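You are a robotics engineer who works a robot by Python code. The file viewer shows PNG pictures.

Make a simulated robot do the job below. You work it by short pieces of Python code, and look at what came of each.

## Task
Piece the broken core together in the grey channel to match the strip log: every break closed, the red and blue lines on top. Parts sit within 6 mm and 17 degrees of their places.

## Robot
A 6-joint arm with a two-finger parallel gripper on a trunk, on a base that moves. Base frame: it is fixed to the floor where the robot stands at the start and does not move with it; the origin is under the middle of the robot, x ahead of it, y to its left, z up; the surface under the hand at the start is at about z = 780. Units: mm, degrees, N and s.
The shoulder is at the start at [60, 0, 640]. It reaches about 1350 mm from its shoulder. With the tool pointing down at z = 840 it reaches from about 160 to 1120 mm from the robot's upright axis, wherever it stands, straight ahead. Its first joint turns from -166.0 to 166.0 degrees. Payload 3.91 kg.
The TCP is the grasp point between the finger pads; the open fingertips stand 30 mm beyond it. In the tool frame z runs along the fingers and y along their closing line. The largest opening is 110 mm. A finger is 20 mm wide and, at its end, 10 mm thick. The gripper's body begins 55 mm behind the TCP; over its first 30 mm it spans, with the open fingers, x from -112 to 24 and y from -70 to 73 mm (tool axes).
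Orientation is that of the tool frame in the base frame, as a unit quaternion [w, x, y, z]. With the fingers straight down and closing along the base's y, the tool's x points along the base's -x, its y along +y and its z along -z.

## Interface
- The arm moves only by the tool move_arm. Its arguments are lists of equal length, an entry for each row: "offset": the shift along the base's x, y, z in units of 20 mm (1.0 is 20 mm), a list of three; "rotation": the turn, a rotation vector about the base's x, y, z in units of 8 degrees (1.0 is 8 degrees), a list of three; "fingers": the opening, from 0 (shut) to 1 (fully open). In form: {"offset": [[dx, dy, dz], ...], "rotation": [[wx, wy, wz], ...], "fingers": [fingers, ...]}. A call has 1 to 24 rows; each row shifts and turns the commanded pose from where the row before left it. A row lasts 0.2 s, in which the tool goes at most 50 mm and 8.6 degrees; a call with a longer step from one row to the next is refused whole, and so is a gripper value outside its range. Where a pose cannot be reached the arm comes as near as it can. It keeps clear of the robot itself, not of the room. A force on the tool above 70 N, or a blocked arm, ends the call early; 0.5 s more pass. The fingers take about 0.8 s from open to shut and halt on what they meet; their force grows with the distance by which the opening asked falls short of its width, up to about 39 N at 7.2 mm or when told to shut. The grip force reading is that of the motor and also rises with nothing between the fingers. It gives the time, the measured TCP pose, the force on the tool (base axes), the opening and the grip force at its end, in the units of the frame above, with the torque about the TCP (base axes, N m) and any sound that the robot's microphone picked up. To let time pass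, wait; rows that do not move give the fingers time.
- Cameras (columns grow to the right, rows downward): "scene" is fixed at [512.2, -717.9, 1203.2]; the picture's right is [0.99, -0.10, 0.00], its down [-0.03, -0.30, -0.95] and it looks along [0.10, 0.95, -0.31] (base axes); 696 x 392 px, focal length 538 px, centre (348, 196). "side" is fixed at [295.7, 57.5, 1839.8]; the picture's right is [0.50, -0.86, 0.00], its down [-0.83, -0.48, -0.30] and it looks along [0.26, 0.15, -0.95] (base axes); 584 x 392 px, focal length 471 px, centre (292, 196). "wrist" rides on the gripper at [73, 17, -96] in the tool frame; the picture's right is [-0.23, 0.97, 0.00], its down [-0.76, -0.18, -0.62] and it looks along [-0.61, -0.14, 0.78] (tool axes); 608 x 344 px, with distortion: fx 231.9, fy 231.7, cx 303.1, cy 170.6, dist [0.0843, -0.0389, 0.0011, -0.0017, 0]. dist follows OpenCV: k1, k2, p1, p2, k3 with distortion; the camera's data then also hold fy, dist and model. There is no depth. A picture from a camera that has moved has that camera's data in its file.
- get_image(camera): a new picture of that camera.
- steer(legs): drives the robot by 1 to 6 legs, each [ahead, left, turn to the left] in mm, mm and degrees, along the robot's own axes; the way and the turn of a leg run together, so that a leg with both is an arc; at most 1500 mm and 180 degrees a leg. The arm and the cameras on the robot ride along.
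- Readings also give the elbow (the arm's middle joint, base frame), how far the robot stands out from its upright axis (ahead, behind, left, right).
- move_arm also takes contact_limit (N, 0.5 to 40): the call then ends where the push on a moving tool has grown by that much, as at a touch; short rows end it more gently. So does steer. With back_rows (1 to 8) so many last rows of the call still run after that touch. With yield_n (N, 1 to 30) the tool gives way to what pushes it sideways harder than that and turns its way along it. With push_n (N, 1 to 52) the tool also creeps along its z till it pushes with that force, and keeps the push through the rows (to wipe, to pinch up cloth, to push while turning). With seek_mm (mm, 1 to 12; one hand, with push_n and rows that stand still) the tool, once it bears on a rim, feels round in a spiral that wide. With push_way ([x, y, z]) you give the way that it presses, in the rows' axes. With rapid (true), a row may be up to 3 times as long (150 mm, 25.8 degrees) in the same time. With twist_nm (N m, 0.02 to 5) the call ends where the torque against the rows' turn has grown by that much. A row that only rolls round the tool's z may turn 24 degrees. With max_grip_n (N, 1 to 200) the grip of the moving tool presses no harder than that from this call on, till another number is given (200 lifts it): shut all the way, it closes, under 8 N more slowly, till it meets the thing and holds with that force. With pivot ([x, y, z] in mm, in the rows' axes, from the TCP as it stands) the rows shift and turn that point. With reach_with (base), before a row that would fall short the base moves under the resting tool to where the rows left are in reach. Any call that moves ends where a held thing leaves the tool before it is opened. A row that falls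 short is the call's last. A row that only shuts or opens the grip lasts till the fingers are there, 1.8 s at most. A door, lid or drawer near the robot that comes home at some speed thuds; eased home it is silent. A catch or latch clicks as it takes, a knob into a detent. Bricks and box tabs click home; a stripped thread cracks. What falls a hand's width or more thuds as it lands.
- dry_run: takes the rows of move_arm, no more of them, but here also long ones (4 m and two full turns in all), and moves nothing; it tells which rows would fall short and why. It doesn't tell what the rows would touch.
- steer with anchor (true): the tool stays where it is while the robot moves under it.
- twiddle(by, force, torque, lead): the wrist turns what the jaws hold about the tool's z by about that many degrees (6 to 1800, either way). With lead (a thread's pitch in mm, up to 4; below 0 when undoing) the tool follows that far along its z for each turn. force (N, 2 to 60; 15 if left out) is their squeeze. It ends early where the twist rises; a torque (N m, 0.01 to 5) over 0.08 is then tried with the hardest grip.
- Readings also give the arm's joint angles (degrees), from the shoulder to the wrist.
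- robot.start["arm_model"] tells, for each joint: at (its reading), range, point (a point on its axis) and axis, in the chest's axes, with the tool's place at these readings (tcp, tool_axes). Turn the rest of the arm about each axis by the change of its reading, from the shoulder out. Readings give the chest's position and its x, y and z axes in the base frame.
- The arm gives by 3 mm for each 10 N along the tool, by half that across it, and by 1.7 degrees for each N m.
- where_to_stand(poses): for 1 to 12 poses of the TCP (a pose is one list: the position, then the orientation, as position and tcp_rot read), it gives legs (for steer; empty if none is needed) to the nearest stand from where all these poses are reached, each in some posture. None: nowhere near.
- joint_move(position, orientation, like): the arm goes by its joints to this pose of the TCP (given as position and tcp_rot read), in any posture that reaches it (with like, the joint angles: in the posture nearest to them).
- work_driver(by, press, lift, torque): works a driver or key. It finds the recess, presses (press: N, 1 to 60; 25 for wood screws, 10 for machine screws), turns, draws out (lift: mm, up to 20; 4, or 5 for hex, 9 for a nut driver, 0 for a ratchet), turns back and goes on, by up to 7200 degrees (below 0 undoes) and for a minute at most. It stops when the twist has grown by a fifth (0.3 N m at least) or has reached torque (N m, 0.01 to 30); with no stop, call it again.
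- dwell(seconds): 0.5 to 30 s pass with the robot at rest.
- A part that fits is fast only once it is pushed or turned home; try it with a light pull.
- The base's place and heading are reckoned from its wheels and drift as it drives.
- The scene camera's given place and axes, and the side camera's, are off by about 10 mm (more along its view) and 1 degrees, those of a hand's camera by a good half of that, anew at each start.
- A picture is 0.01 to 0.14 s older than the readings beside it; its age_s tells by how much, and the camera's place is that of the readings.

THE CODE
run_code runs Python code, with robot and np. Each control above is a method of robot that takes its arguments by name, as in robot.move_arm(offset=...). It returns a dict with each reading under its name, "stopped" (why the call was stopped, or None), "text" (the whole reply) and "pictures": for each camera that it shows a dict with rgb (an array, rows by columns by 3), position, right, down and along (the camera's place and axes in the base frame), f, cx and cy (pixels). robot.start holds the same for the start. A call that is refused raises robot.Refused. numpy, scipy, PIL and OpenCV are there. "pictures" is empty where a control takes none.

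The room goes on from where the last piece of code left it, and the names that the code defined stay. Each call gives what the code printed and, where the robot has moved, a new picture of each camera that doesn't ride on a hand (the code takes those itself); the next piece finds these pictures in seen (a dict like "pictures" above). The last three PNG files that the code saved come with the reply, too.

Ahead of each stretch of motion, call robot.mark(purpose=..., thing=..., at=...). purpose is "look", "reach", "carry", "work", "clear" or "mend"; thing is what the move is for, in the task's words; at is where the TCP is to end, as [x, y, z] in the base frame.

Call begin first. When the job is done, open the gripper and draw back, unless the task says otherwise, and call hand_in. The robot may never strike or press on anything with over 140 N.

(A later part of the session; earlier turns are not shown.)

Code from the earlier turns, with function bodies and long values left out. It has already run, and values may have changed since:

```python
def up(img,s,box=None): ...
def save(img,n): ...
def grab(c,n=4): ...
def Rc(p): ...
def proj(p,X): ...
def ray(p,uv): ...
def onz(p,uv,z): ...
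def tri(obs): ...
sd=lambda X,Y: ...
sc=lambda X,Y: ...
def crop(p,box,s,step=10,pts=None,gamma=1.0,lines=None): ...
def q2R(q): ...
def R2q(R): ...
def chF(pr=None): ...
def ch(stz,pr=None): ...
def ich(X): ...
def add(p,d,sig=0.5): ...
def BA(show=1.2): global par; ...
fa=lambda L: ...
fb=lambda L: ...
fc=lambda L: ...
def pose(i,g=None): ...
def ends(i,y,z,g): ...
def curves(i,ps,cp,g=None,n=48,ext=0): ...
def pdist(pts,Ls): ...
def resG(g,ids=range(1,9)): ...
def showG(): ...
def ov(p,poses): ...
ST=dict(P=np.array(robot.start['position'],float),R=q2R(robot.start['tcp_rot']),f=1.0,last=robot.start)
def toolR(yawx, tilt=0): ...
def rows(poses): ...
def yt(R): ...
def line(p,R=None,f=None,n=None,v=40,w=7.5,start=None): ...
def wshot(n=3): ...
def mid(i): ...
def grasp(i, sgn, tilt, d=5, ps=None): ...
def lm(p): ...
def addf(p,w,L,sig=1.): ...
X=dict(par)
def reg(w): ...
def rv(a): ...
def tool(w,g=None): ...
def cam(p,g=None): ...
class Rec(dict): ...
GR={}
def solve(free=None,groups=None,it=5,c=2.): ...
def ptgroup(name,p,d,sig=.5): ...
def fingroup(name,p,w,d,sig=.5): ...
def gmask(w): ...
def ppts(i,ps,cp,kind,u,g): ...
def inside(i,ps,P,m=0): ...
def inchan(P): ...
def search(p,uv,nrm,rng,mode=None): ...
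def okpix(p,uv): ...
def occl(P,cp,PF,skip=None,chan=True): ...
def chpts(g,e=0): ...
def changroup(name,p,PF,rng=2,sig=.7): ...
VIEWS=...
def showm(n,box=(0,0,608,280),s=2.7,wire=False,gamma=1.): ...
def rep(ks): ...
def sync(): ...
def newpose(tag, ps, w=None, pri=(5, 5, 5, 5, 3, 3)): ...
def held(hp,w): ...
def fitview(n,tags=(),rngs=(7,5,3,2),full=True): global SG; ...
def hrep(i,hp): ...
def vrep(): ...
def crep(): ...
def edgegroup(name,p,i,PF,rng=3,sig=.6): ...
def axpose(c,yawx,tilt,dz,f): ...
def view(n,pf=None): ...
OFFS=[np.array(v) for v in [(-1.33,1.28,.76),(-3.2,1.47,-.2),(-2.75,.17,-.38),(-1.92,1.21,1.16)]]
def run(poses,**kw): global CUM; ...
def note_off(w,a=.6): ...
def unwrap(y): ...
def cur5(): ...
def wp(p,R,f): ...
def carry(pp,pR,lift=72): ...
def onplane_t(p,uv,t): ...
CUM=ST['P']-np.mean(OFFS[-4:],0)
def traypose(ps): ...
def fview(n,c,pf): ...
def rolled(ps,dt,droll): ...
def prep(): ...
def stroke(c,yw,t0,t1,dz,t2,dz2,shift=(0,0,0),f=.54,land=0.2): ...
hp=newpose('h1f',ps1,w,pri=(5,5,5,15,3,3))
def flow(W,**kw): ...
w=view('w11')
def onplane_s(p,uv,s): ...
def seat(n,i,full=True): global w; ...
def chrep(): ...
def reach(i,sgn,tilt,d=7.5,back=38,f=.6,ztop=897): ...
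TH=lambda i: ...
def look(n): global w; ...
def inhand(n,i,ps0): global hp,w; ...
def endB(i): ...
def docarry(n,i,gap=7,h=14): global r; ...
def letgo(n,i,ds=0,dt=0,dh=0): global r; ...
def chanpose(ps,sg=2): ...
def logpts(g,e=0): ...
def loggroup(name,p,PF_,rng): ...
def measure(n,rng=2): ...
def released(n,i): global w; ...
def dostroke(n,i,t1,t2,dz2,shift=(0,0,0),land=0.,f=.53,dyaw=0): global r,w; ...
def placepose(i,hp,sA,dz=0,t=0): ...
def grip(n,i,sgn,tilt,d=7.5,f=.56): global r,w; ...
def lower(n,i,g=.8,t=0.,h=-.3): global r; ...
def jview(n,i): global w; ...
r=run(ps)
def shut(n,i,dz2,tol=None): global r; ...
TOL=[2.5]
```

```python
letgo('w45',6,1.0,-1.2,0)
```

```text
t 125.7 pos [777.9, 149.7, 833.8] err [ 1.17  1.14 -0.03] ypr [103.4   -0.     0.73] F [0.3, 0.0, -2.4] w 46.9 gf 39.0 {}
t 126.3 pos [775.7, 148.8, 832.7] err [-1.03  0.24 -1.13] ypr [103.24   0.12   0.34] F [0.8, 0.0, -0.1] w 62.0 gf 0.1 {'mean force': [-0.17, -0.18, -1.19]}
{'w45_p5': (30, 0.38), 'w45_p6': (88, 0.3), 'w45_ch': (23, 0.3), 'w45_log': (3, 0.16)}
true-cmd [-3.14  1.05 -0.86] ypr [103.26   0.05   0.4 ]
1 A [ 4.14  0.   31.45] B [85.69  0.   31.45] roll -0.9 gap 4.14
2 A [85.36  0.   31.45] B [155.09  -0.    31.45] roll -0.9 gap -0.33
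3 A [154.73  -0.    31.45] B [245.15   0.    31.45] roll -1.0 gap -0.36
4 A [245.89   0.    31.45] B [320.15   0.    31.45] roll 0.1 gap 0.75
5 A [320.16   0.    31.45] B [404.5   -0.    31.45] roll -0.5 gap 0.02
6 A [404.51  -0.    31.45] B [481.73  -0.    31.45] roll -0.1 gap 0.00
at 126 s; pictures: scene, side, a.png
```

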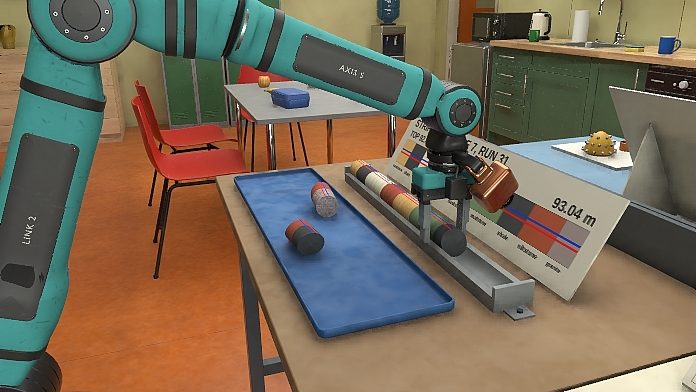

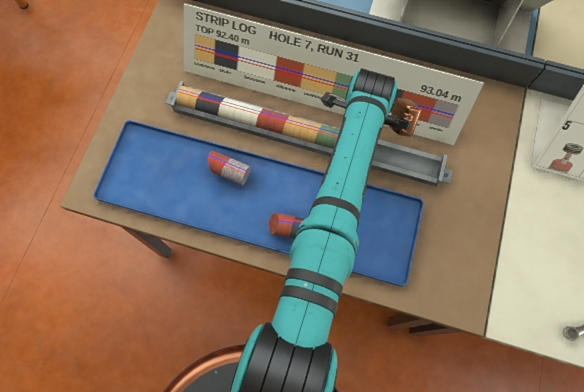

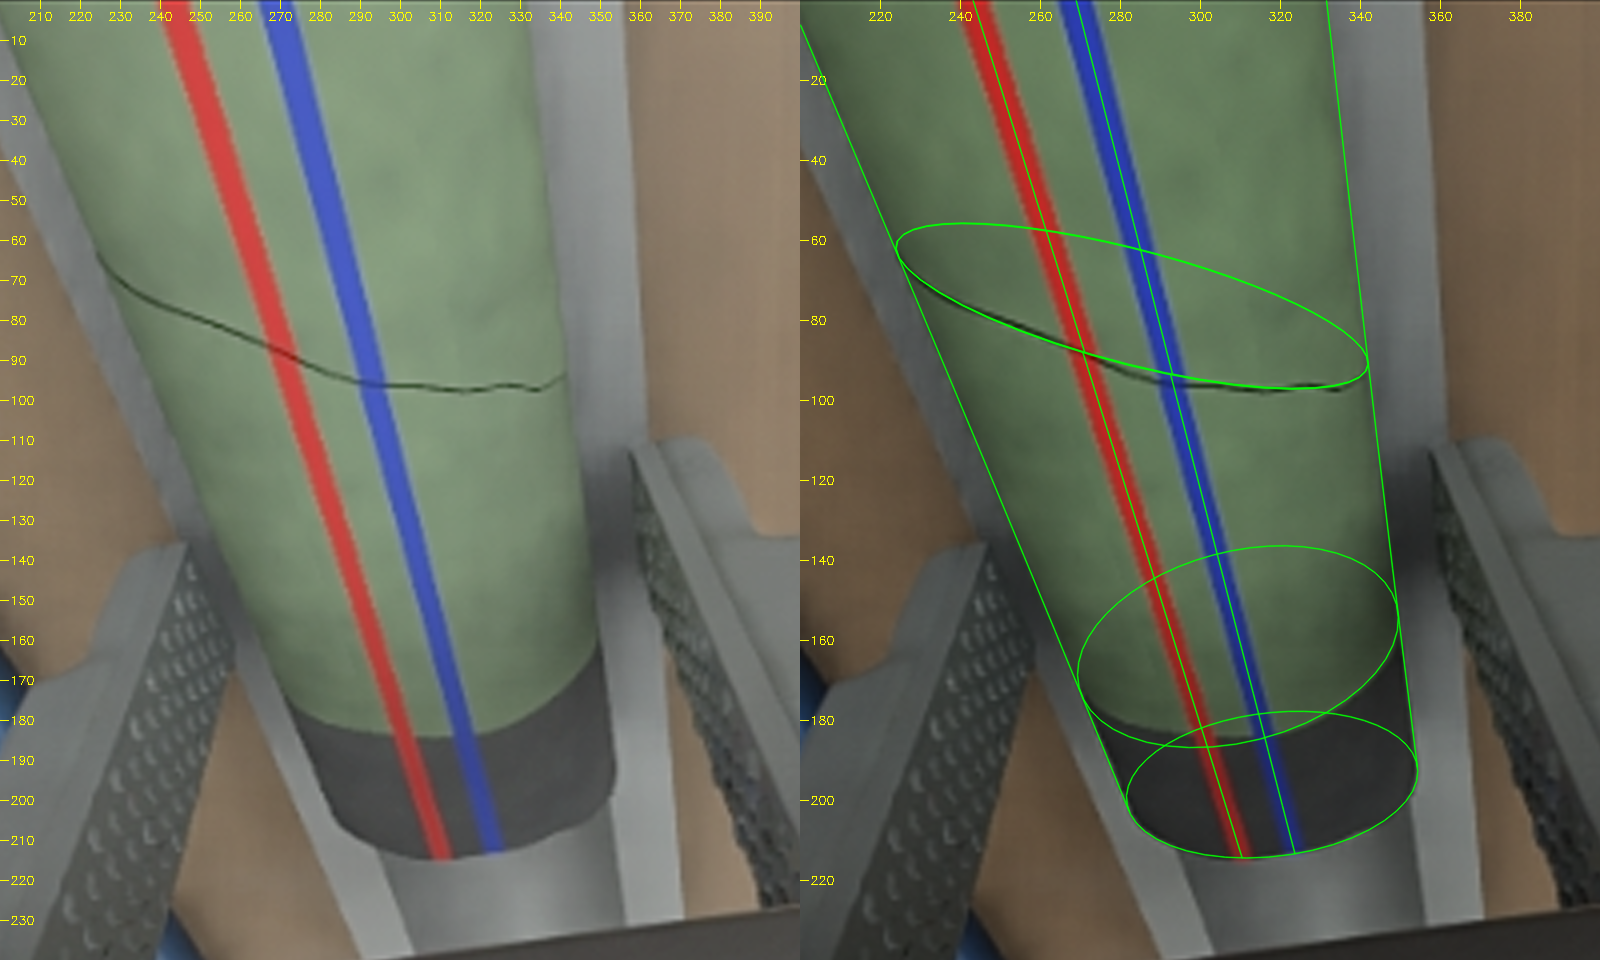

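```python
ps,gp=reach(7,1,15,d=7,back=30)
robot.mark(purpose='reach',thing=TH(7),at=gp.tolist())
r=run(ps); look('w46'); save(showm('w46',wire=True),'b.png')
TOL[0]=.8
if not r['stopped'] and np.median(np.abs(GR['w46_p7'](X)))<.5 and len(GR['w46_p7'](X))>60:
    ST['P'][2]=CUM[2]+min(OFFS[-1][2],.5)
    grip('w47',7,1,15,d=7.8)
```

```text
t 128.6 pos [541.8, 186.9, 860.5] err [1.18 0.01 2.42] ypr [109.05  -0.07  15.16] F [-0.1, -0.2, 0.0] w 65.6 gf 0.1 {}
{'w46_p7': (114, 0.21), 'w46_ch': (4, 0.06)}
true-cmd [-1.61  1.12  0.54] ypr [109.    -0.04  15.23]
t 129.8 pos [532.7, 184.8, 827.7] err [-0.59  0.41 -1.64] ypr [108.96  -0.06  15.15] F [-0.5, 0.1, 0.6] w 61.6 gf 0.2 {}
{'w47b_p7': (108, 0.25)}
true-cmd [-2.51  1.37 -1.19] ypr [108.99  -0.07  15.3 ]
open: piece in tool [-0.54  0.14 21.44] lean 0.0
t 130.7 pos [532.8, 184.3, 827.5] err [ 0.14 -0.42 -0.15] ypr [108.97   0.01  15.24] F [-1.3, 0.0, 0.5] w 46.7 gf 39.0 {'mean force': [-0.21, 0.52, 0.52]}
{'w47_p7': (92, 0.14)}
in hand: mid [-0.9   0.17 20.92] xaxis [57.3  -0.   -0.11] lines lean -0.0
true-cmd [-2.38  0.95 -1.34] ypr [108.97   0.01  15.24]
at 131 s; pictures: scene, side, b.png, a.png
```

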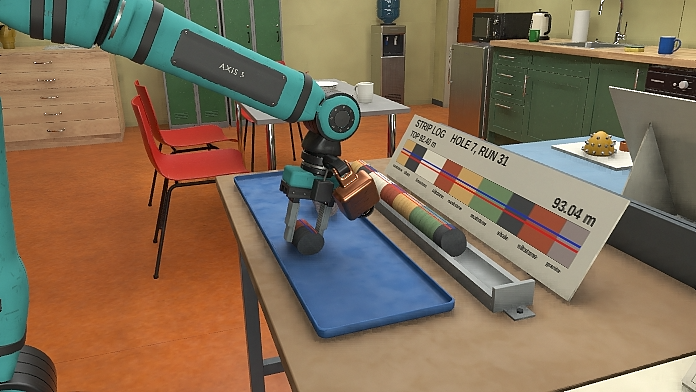

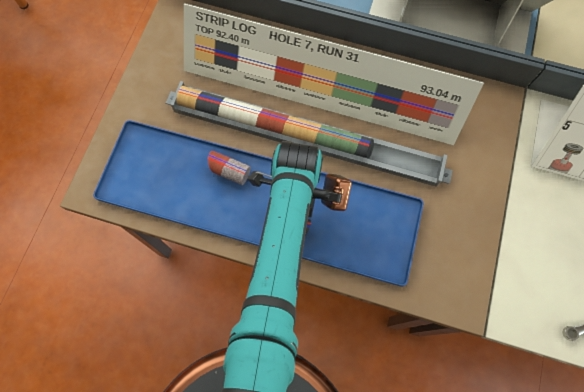

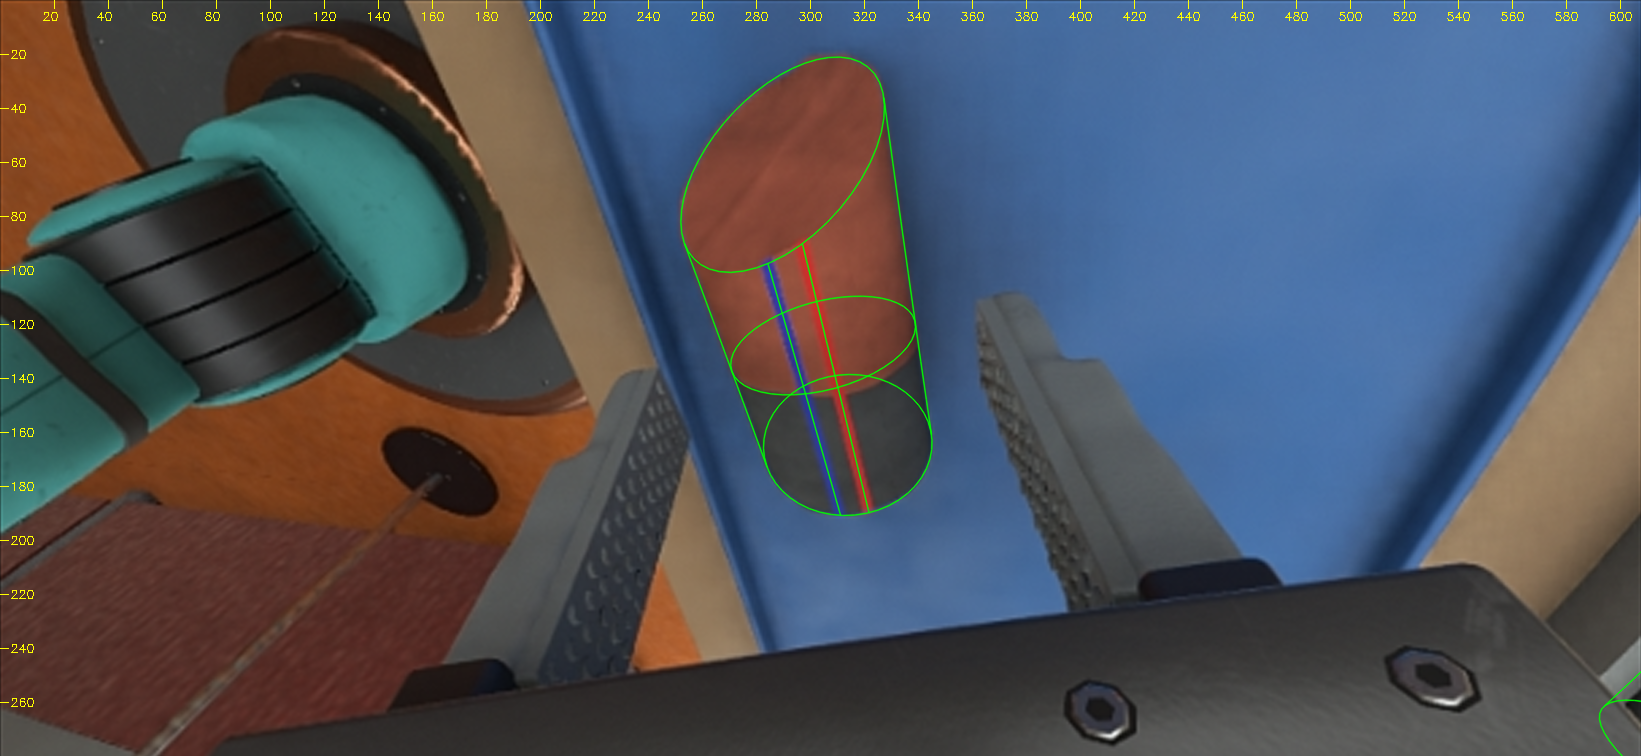

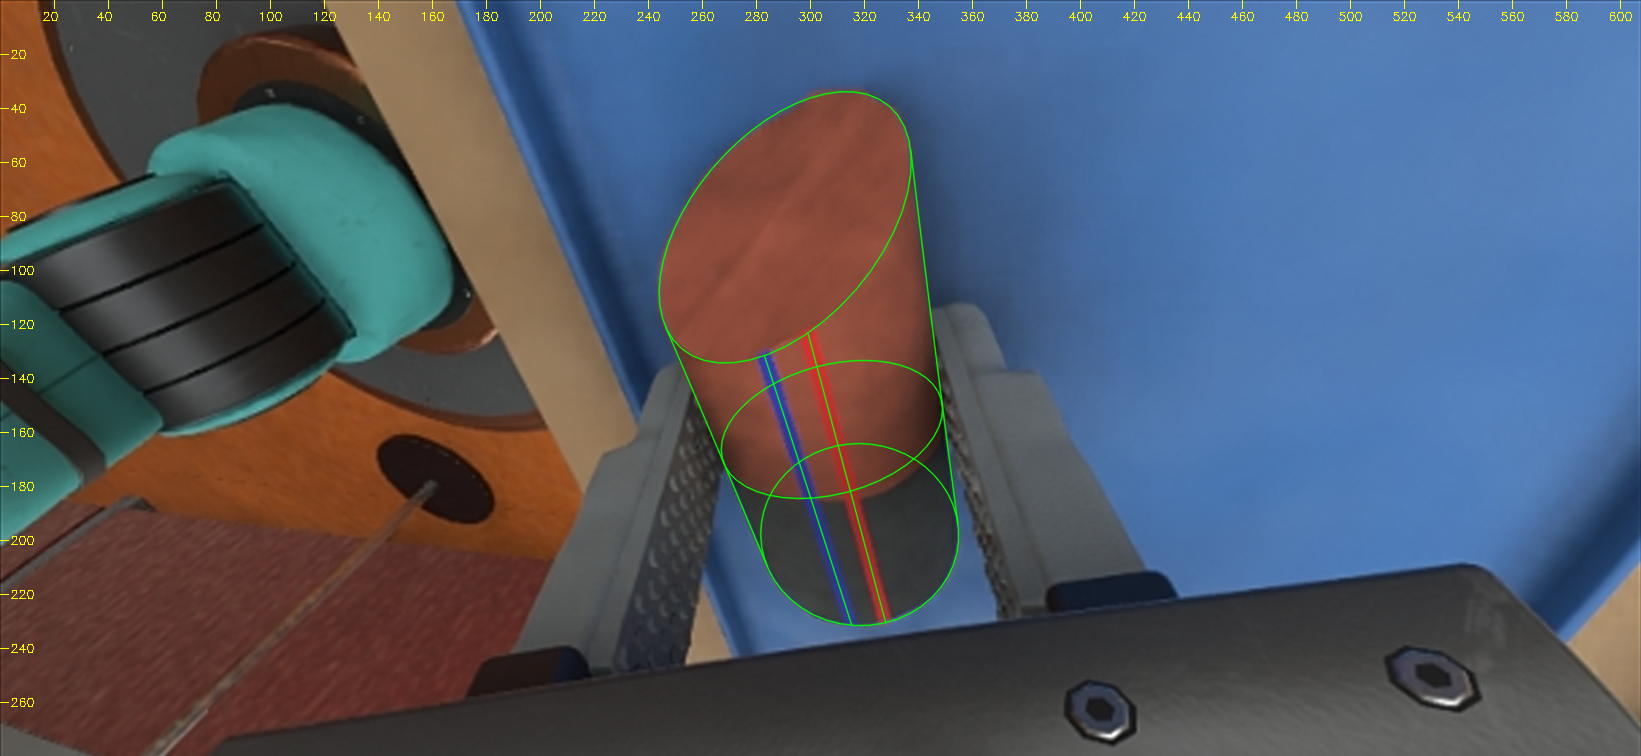

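```python
docarry('w48',7,gap=7,h=10)
save(showm('w48',wire=True),'b.png')
if not r['stopped'] and np.median(np.abs(GR['w48_p7'](X)))<.5:
    lower('w49',7,g=.8,t=0,h=.5)
```

```text
24
t 136.0 pos [793.7, 67.7, 842.0] err [-2.33 -0.01  0.32] ypr [-77.09   0.11  -0.23] F [-0.4, -0.4, -3.6] w 46.7 gf 38.8 {}
{'w48_p6': (13, 0.2), 'w48_p7': (87, 0.14), 'w48_ch': (19, 0.14), 'w48_log': (7, 0.14)}
true-cmd [-4.65  0.06 -0.33] ypr [-77.14   0.08  -0.19]
A [489.1   -2.19  42.17] B [563.35  -2.34  42.24] roll -0.2 [0.04, -0.04, -0.04]
in hand: mid [-0.9   0.18 20.86] xaxis [57.3  -0.03 -0.14] lines lean -0.0
prev B 481.7420660406564
t 137.3 pos [794.4, 73.6, 832.8] err [-0.23 -0.18  0.68] ypr [-76.93  -0.34   0.12] F [-4.6, -2.4, -0.4] w 46.7 gf 39.3 {'mean force': [-3.45, -1.66, -0.63]}
{'w49_p6': (13, 0.2), 'w49_p7': (84, 0.16), 'w49_ch': (18, 0.12), 'w49_log': (6, 0.05)}
true-cmd [-3.62 -0.09  0.6 ] ypr [-76.85  -0.4    0.17]
A [483.06   0.95  32.57] B [557.29   1.19  33.23] prev B 481.66 gap 1.40 F stz [ 0.84 -3.73 -0.63] [-0.12, 0.05, -0.11]
at 137 s; pictures: scene, side, b.png, a.png
```

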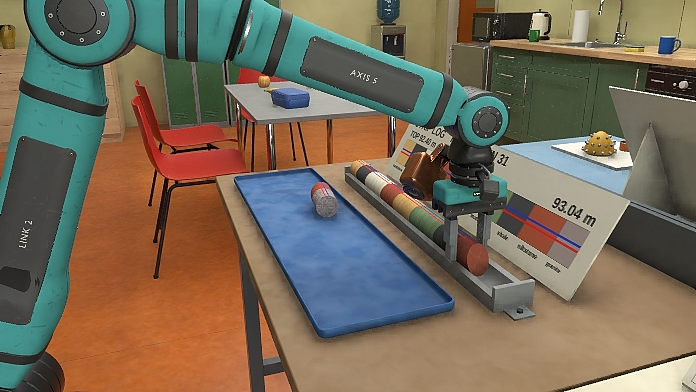

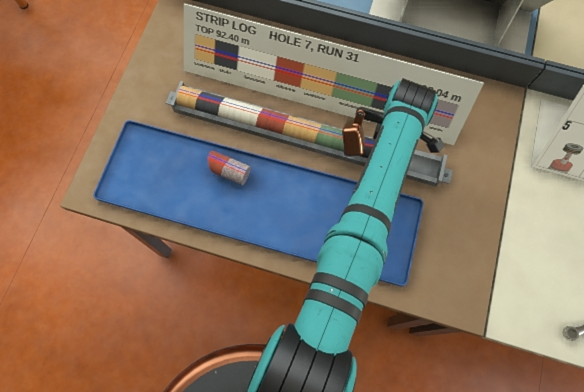

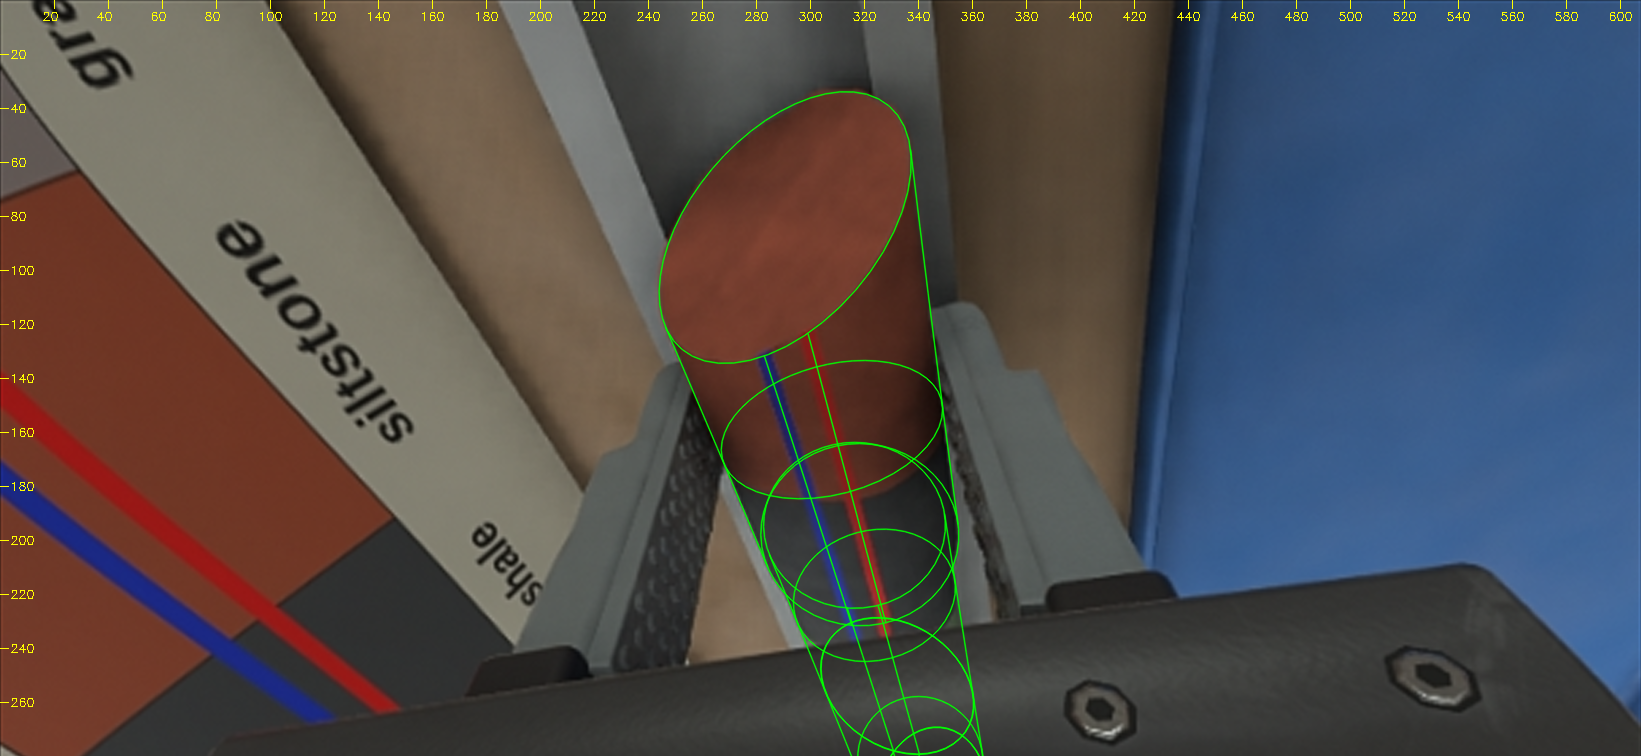

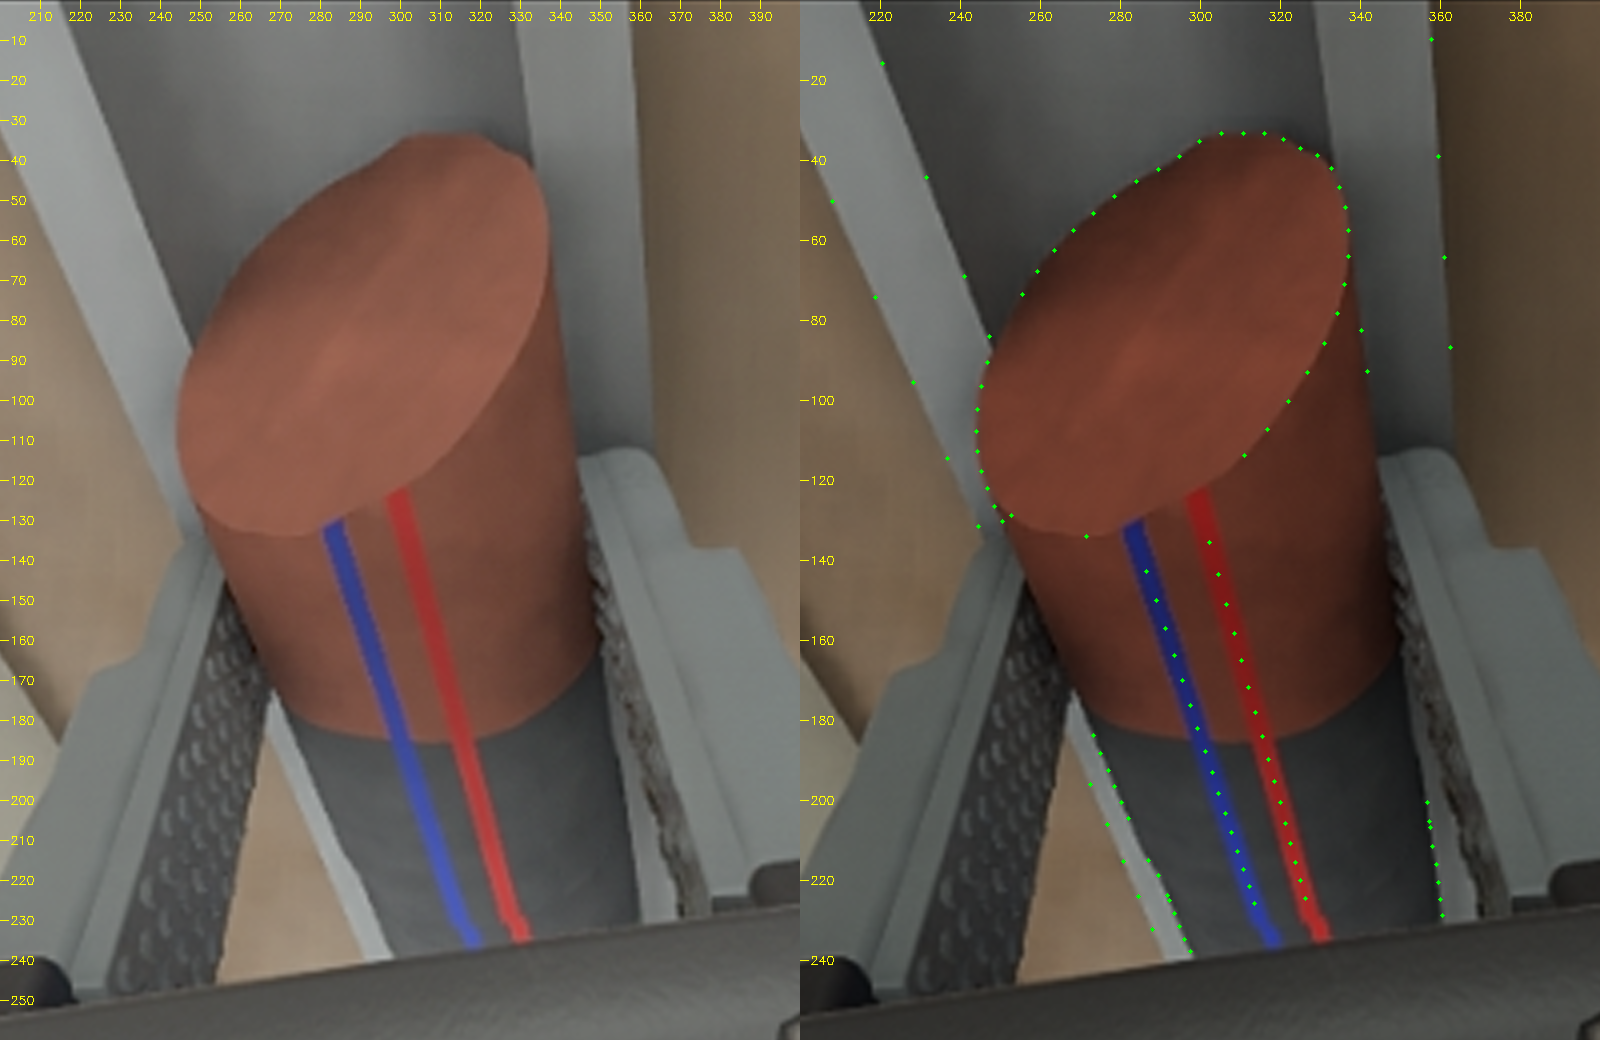

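```python
letgo('w50',7,-.4,-1.8,-.2)
```

```text
t 138.0 pos [793.3, 74.3, 833.0] err [-0.5   0.68  0.15] ypr [-76.6  -0.2   0.3] F [3.6, -2.4, -0.7] w 46.6 gf 38.7 {}
t 139.4 pos [794.6, 74.7, 833.3] err [0.8  1.08 0.45] ypr [-76.6   -0.27   0.21] F [-0.1, 0.3, 0.9] w 61.8 gf 0.1 {'mean force': [-0.23, -1.02, -0.44]}
{'w50_p6': (14, 0.21), 'w50_p7': (111, 0.15), 'w50_ch': (26, 0.21), 'w50_log': (6, 0.04)}
true-cmd [-2.58  1.33  0.5 ] ypr [-76.55  -0.22   0.2 ]
1 A [ 4.13  0.   31.46] B [85.67  0.   31.46] roll -0.9 gap 4.13
2 A [85.38  0.   31.46] B [155.09   0.    31.46] roll -0.8 gap -0.28
3 A [154.73  -0.    31.46] B [245.14  -0.    31.46] roll -1.0 gap -0.36
4 A [245.89  -0.    31.46] B [320.13   0.    31.46] roll 0.1 gap 0.75
5 A [320.15  -0.    31.46] B [404.48   0.    31.46] roll -0.5 gap 0.02
6 A [404.49   0.    31.46] B [481.7   -0.    31.46] roll -0.1 gap 0.01
7 A [482.6   -0.    31.46] B [556.86   0.    31.46] roll 0.6 gap 0.90
at 139 s; pictures: scene, side, a.png
```

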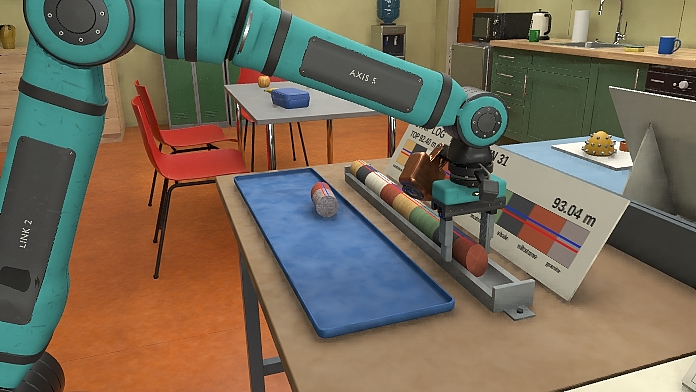

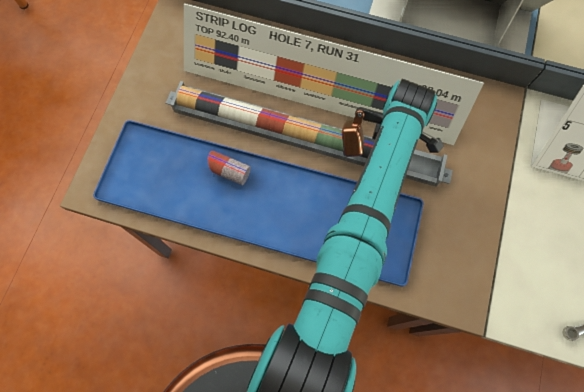

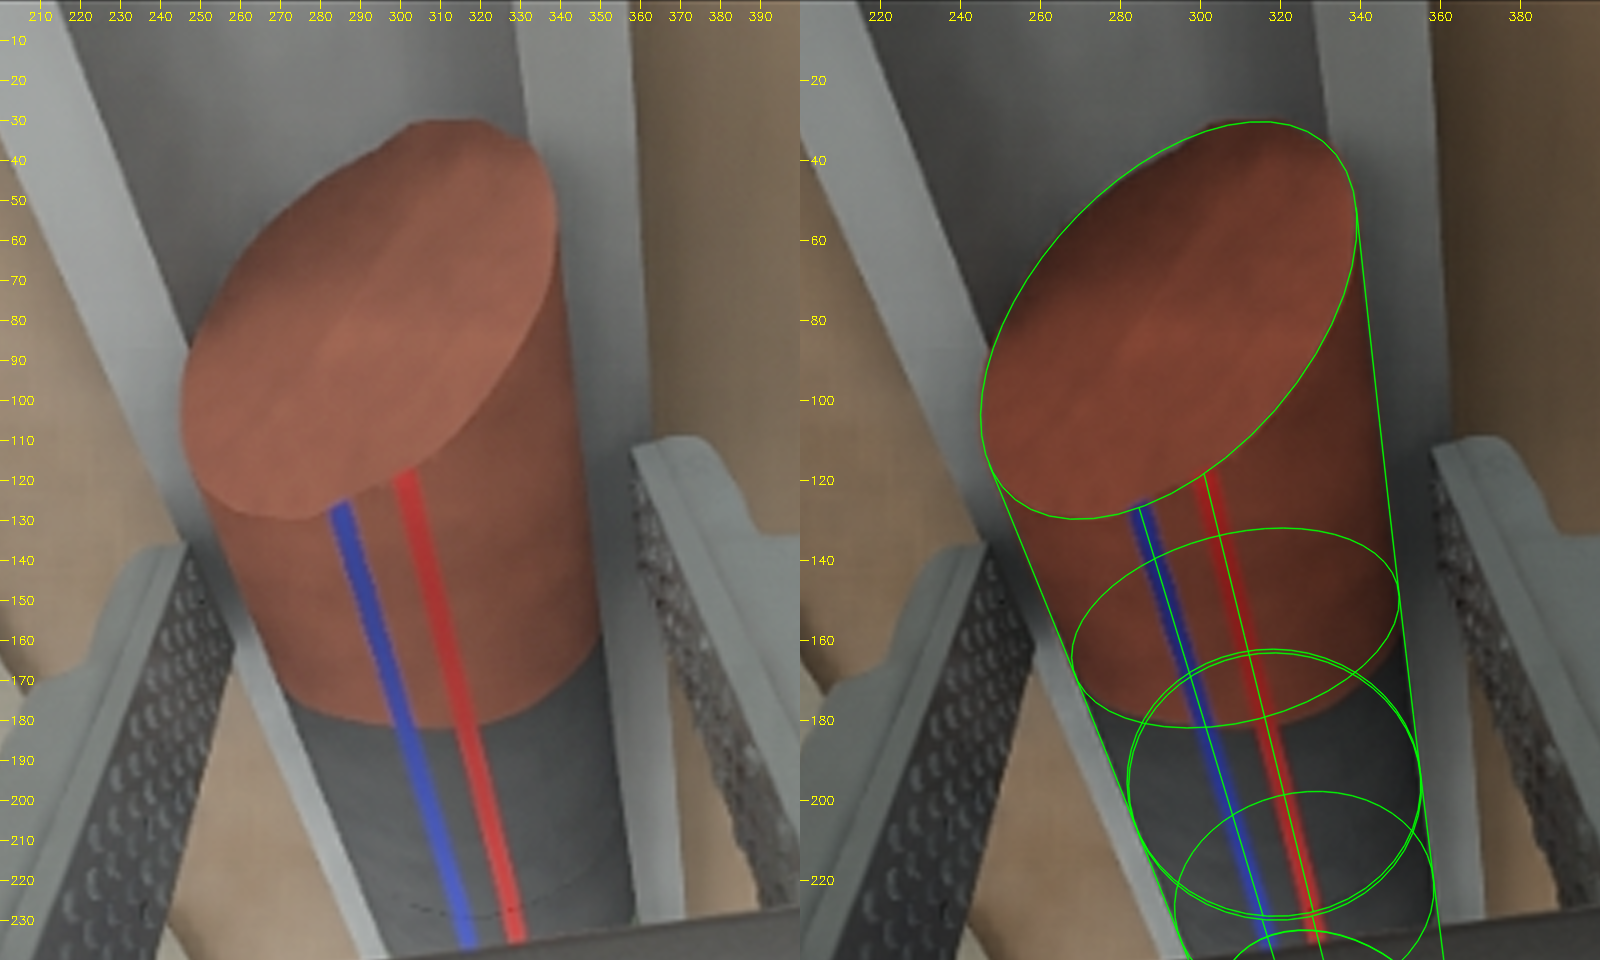

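```python
ps,gp=reach(8,1,0,d=7,back=30)
robot.mark(purpose='reach',thing=TH(8),at=gp.tolist())
r=run(ps); look('w51'); save(showm('w51',wire=True),'b.png')
if not r['stopped'] and np.median(np.abs(GR['w51_p8'](X)))<.5 and len(GR['w51_p8'](X))>60:
    ST['P'][2]=CUM[2]+min(OFFS[-1][2],.3)
    grip('w52',8,1,0,d=7.7)
```

```text
t 142.1 pos [577.4, 373.4, 858.4] err [ 0.28  1.75 -1.53] ypr [-83.35  -0.18   0.31] F [0.3, -1.2, -0.6] w 65.8 gf 0.1 {}
{'w51_p8': (120, 0.12), 'w51_p2': (14, 0.85), 'w51_p3': (67, 0.36), 'w51_p4': (15, 0.62), 'w51_ch': (24, 0.12), 'w51_log': (6, 0.01)}
true-cmd [-2.48  2.37 -1.05] ypr [-83.32  -0.22   0.27]
t 143.2 pos [575.0, 372.4, 829.8] err [-2.11  0.74 -0.44] ypr [-83.84  -0.18   0.31] F [0.2, -0.2, -0.3] w 61.6 gf 0.0 {}
{'w52b_p8': (111, 0.15), 'w52b_p2': (3, 1.44), 'w52b_p3': (36, 0.8), 'w52b_p4': (8, 0.85), 'w52b_ch': (20, 0.28), 'w52b_log': (3, 0.2)}
true-cmd [-3.82  1.9  -1.52] ypr [-83.81  -0.13   0.23]
open: piece in tool [-0.1  -1.09 22.83] lean -0.2
t 144.1 pos [575.1, 372.2, 829.9] err [-0.84  0.72  0.13] ypr [-83.76  -0.15  -0.17] F [-1.7, 0.8, 1.1] w 46.7 gf 38.7 {'mean force': [-0.49, -0.06, 0.93]}
{'w52_p2': (5, 1.31), 'w52_p3': (36, 0.94), 'w52_p4': (7, 0.51), 'w52_p8': (101, 0.1), 'w52_ch': (23, 0.07), 'w52_log': (3, 0.13)}
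in hand: mid [ 0.03  0.11 22.54] xaxis [57.3   0.15  0.15] lines lean 0.4
true-cmd [-4.63  1.75 -1.53] ypr [-83.84  -0.15   0.01]
at 144 s; pictures: scene, side, b.png, a.png
```

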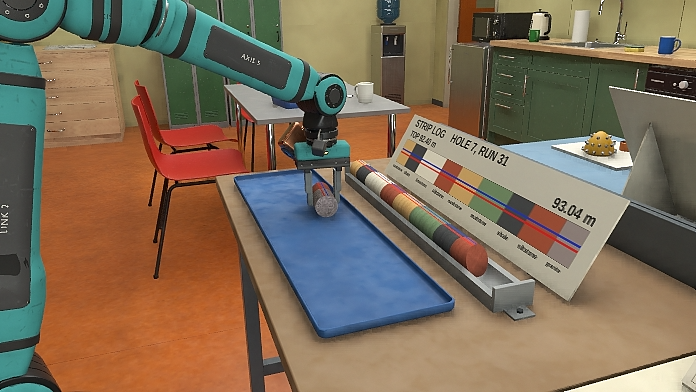

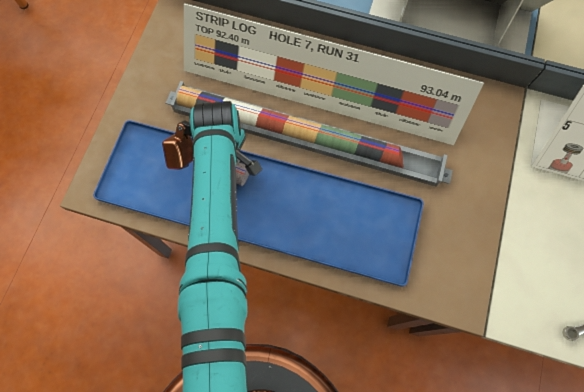

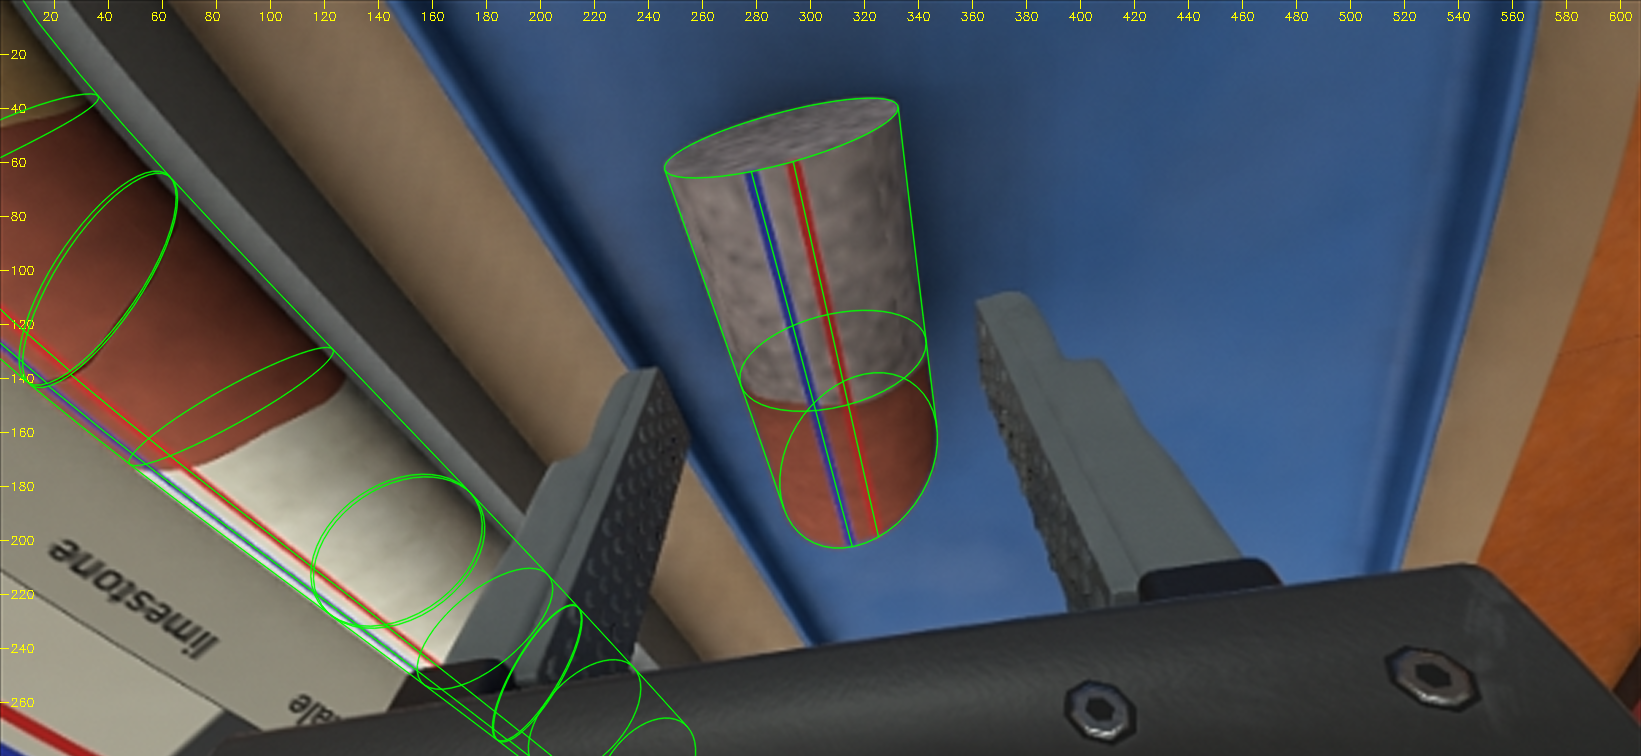

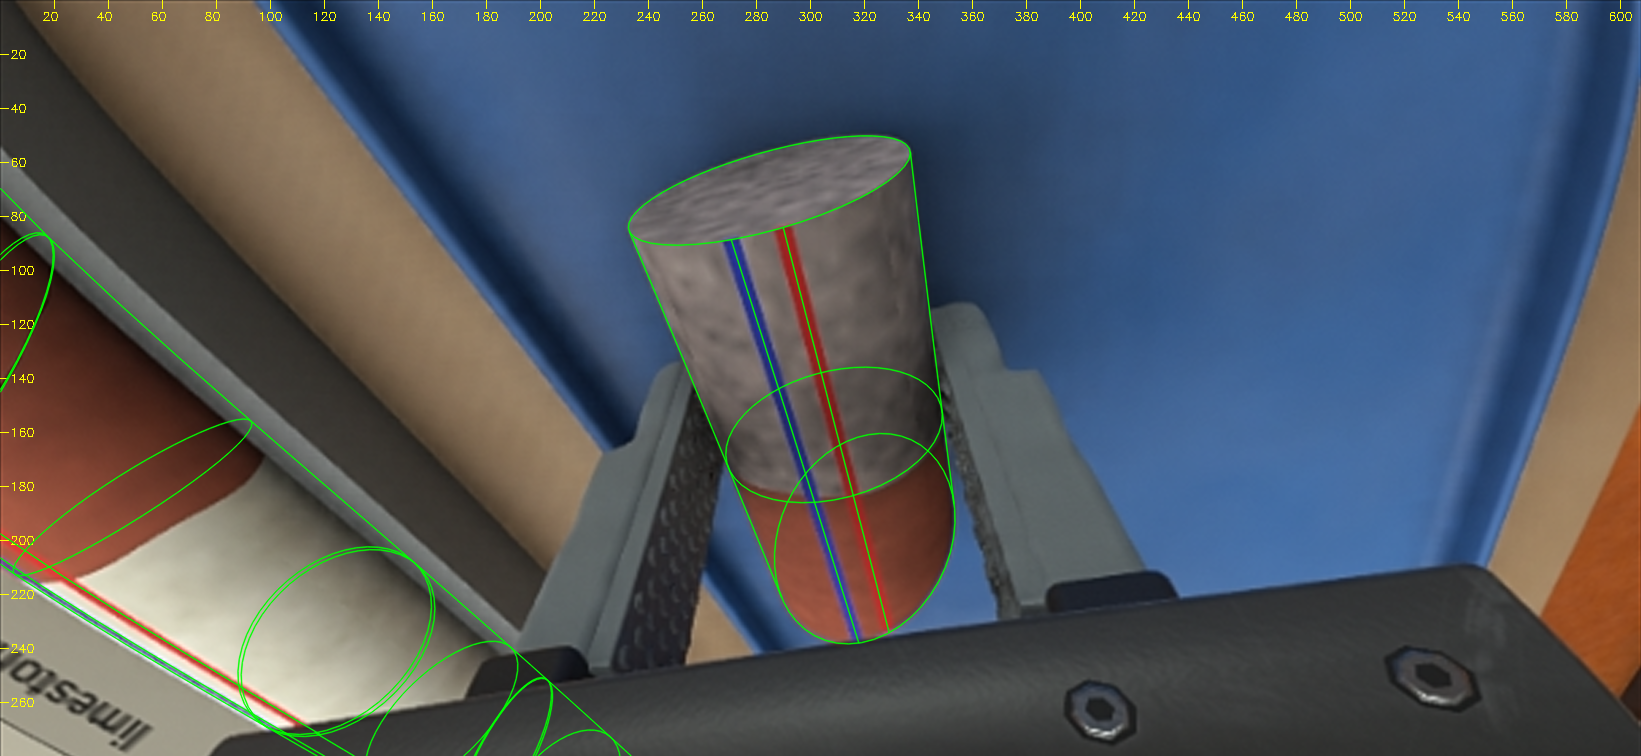

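```python
for n in ('w51','w52b','w52'):
    for j in range(1,8): GR.pop(f'{n}_p{j}',None); VIEWS[n][1].pop(j,None)
SG=solve(); chrep()
docarry('w53',8,gap=1.5,h=28)
```

```text
1 A [ 4.13  0.   31.46] B [85.67  0.   31.46] roll -0.9 gap 4.13
2 A [85.41 -0.   31.46] B [155.12   0.    31.46] roll -0.8 gap -0.26
3 A [154.76  -0.    31.46] B [245.18  -0.    31.46] roll -1.0 gap -0.35
4 A [245.93  -0.    31.46] B [320.18  -0.    31.46] roll 0.1 gap 0.76
5 A [320.19  -0.    31.46] B [404.54  -0.    31.46] roll -0.5 gap 0.02
6 A [404.54  -0.    31.46] B [481.76  -0.    31.46] roll -0.1 gap 0.01
7 A [482.67  -0.    31.46] B [556.94   0.    31.46] roll 0.6 gap 0.90
14
t 148.1 pos [813.8, -4.0, 861.3] err [ 1.31 -0.3  -0.07] ypr [-76.93  -0.12  -0.34] F [-0.1, -0.8, -4.4] w 46.7 gf 38.7 {}
{'w53_p7': (7, 0.2), 'w53_p8': (101, 0.11), 'w53_ch': (21, 0.36), 'w53_log': (6, 0.23)}
true-cmd [-3.18  1.53 -0.91] ypr [-76.9   -0.09  -0.4 ]
A [558.63   0.92  59.66] B [642.07   0.89  59.57] roll -0.1 [-0.02, 0.0, 0.02]
in hand: mid [ 0.02  0.12 22.51] xaxis [57.3   0.12  0.15] lines lean 0.3
prev B 556.8967694486747
at 148 s; pictures: scene, side, a.png
```

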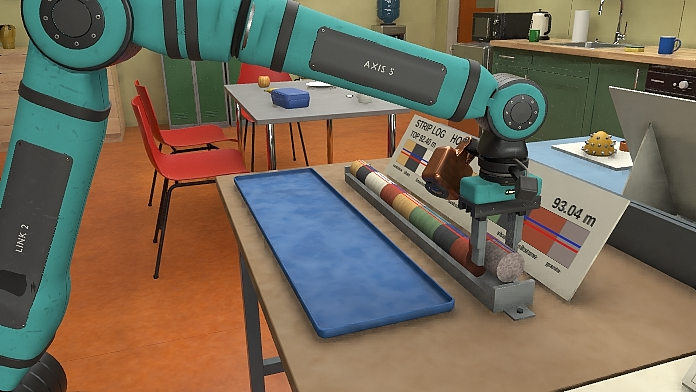

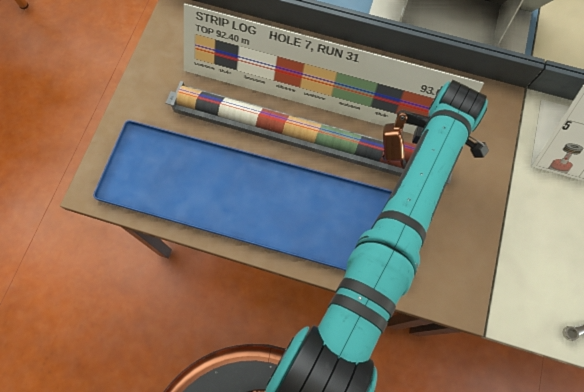

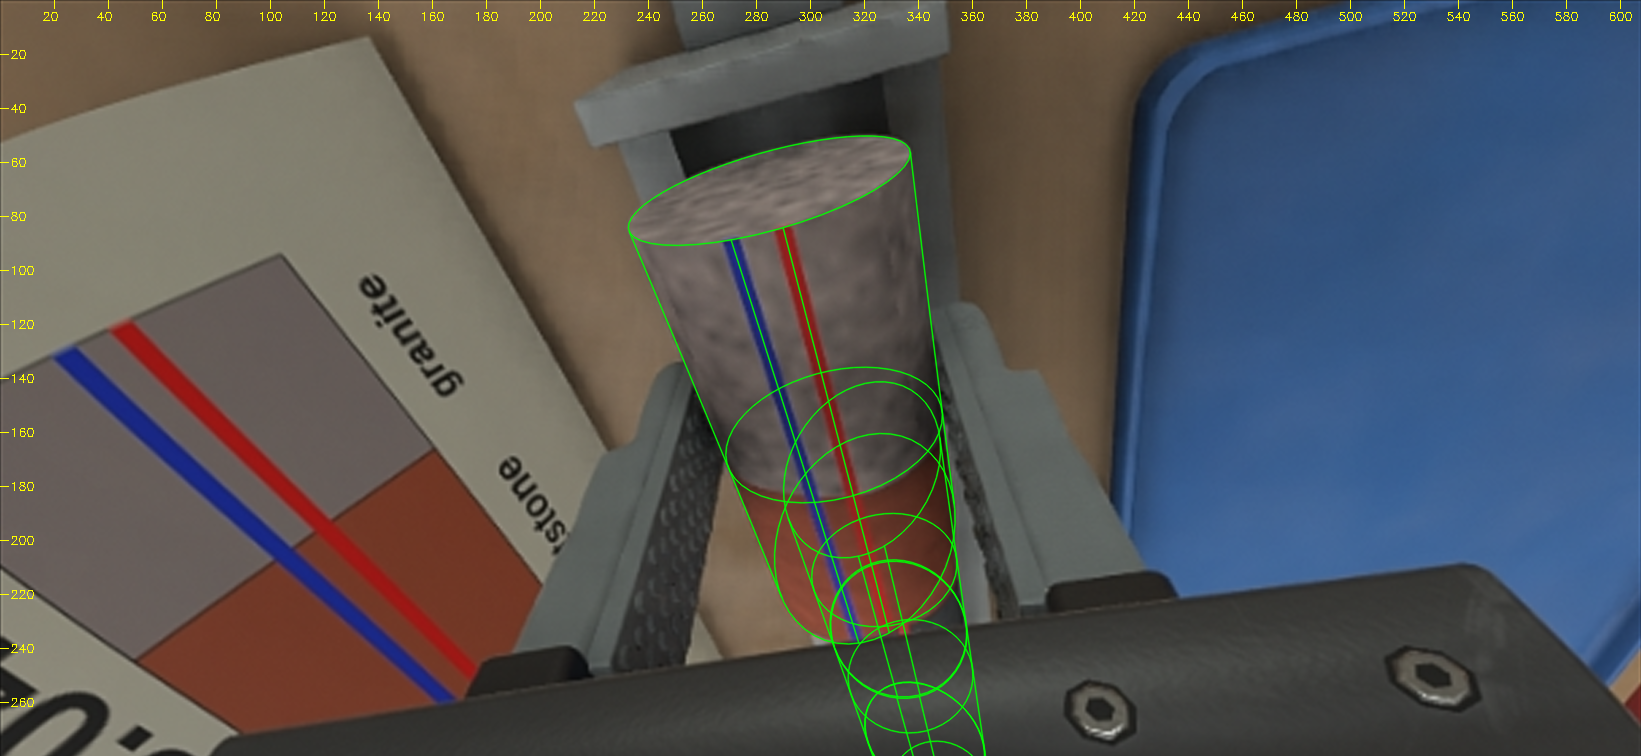

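```python
s0=endB(7); ST['R']=tool(w)[1]
ps=[placepose(8,hp,s0+s,hh,.1)+(0,) for s,hh in [(1.7,20),(1.7,11),(1.6,5),(1.4,1.5),(1.1,0),(1,-.3),(1,-.3),(1,-.3)]]
r=run(ps); jview('w54',8); print(X['L'],X['s9'])
```

```text
t 149.7 pos [812.1, -2.1, 834.5] err [-0.38  1.06  1.48] ypr [-76.93  -0.2   -0.43] F [-3.8, 0.5, -1.8] w 46.7 gf 39.3 {'mean force': [-3.72, -1.26, -0.73]}
{'w54_p7': (15, 0.36), 'w54_p8': (94, 0.1), 'w54_ch': (28, 0.26), 'w54_log': (6, 0.3)}
true-cmd [-3.07  2.38  0.21] ypr [-77.    -0.13  -0.5 ]
A [557.11   0.45  32.25] B [640.55   0.26  32.16] prev B 556.96 gap 0.16 F stz [ 0.39 -3.91 -0.73] [0.02, 0.09, -0.01]
650.0864676943621 645.8289665523527
at 150 s; pictures: scene, side, a.png
```

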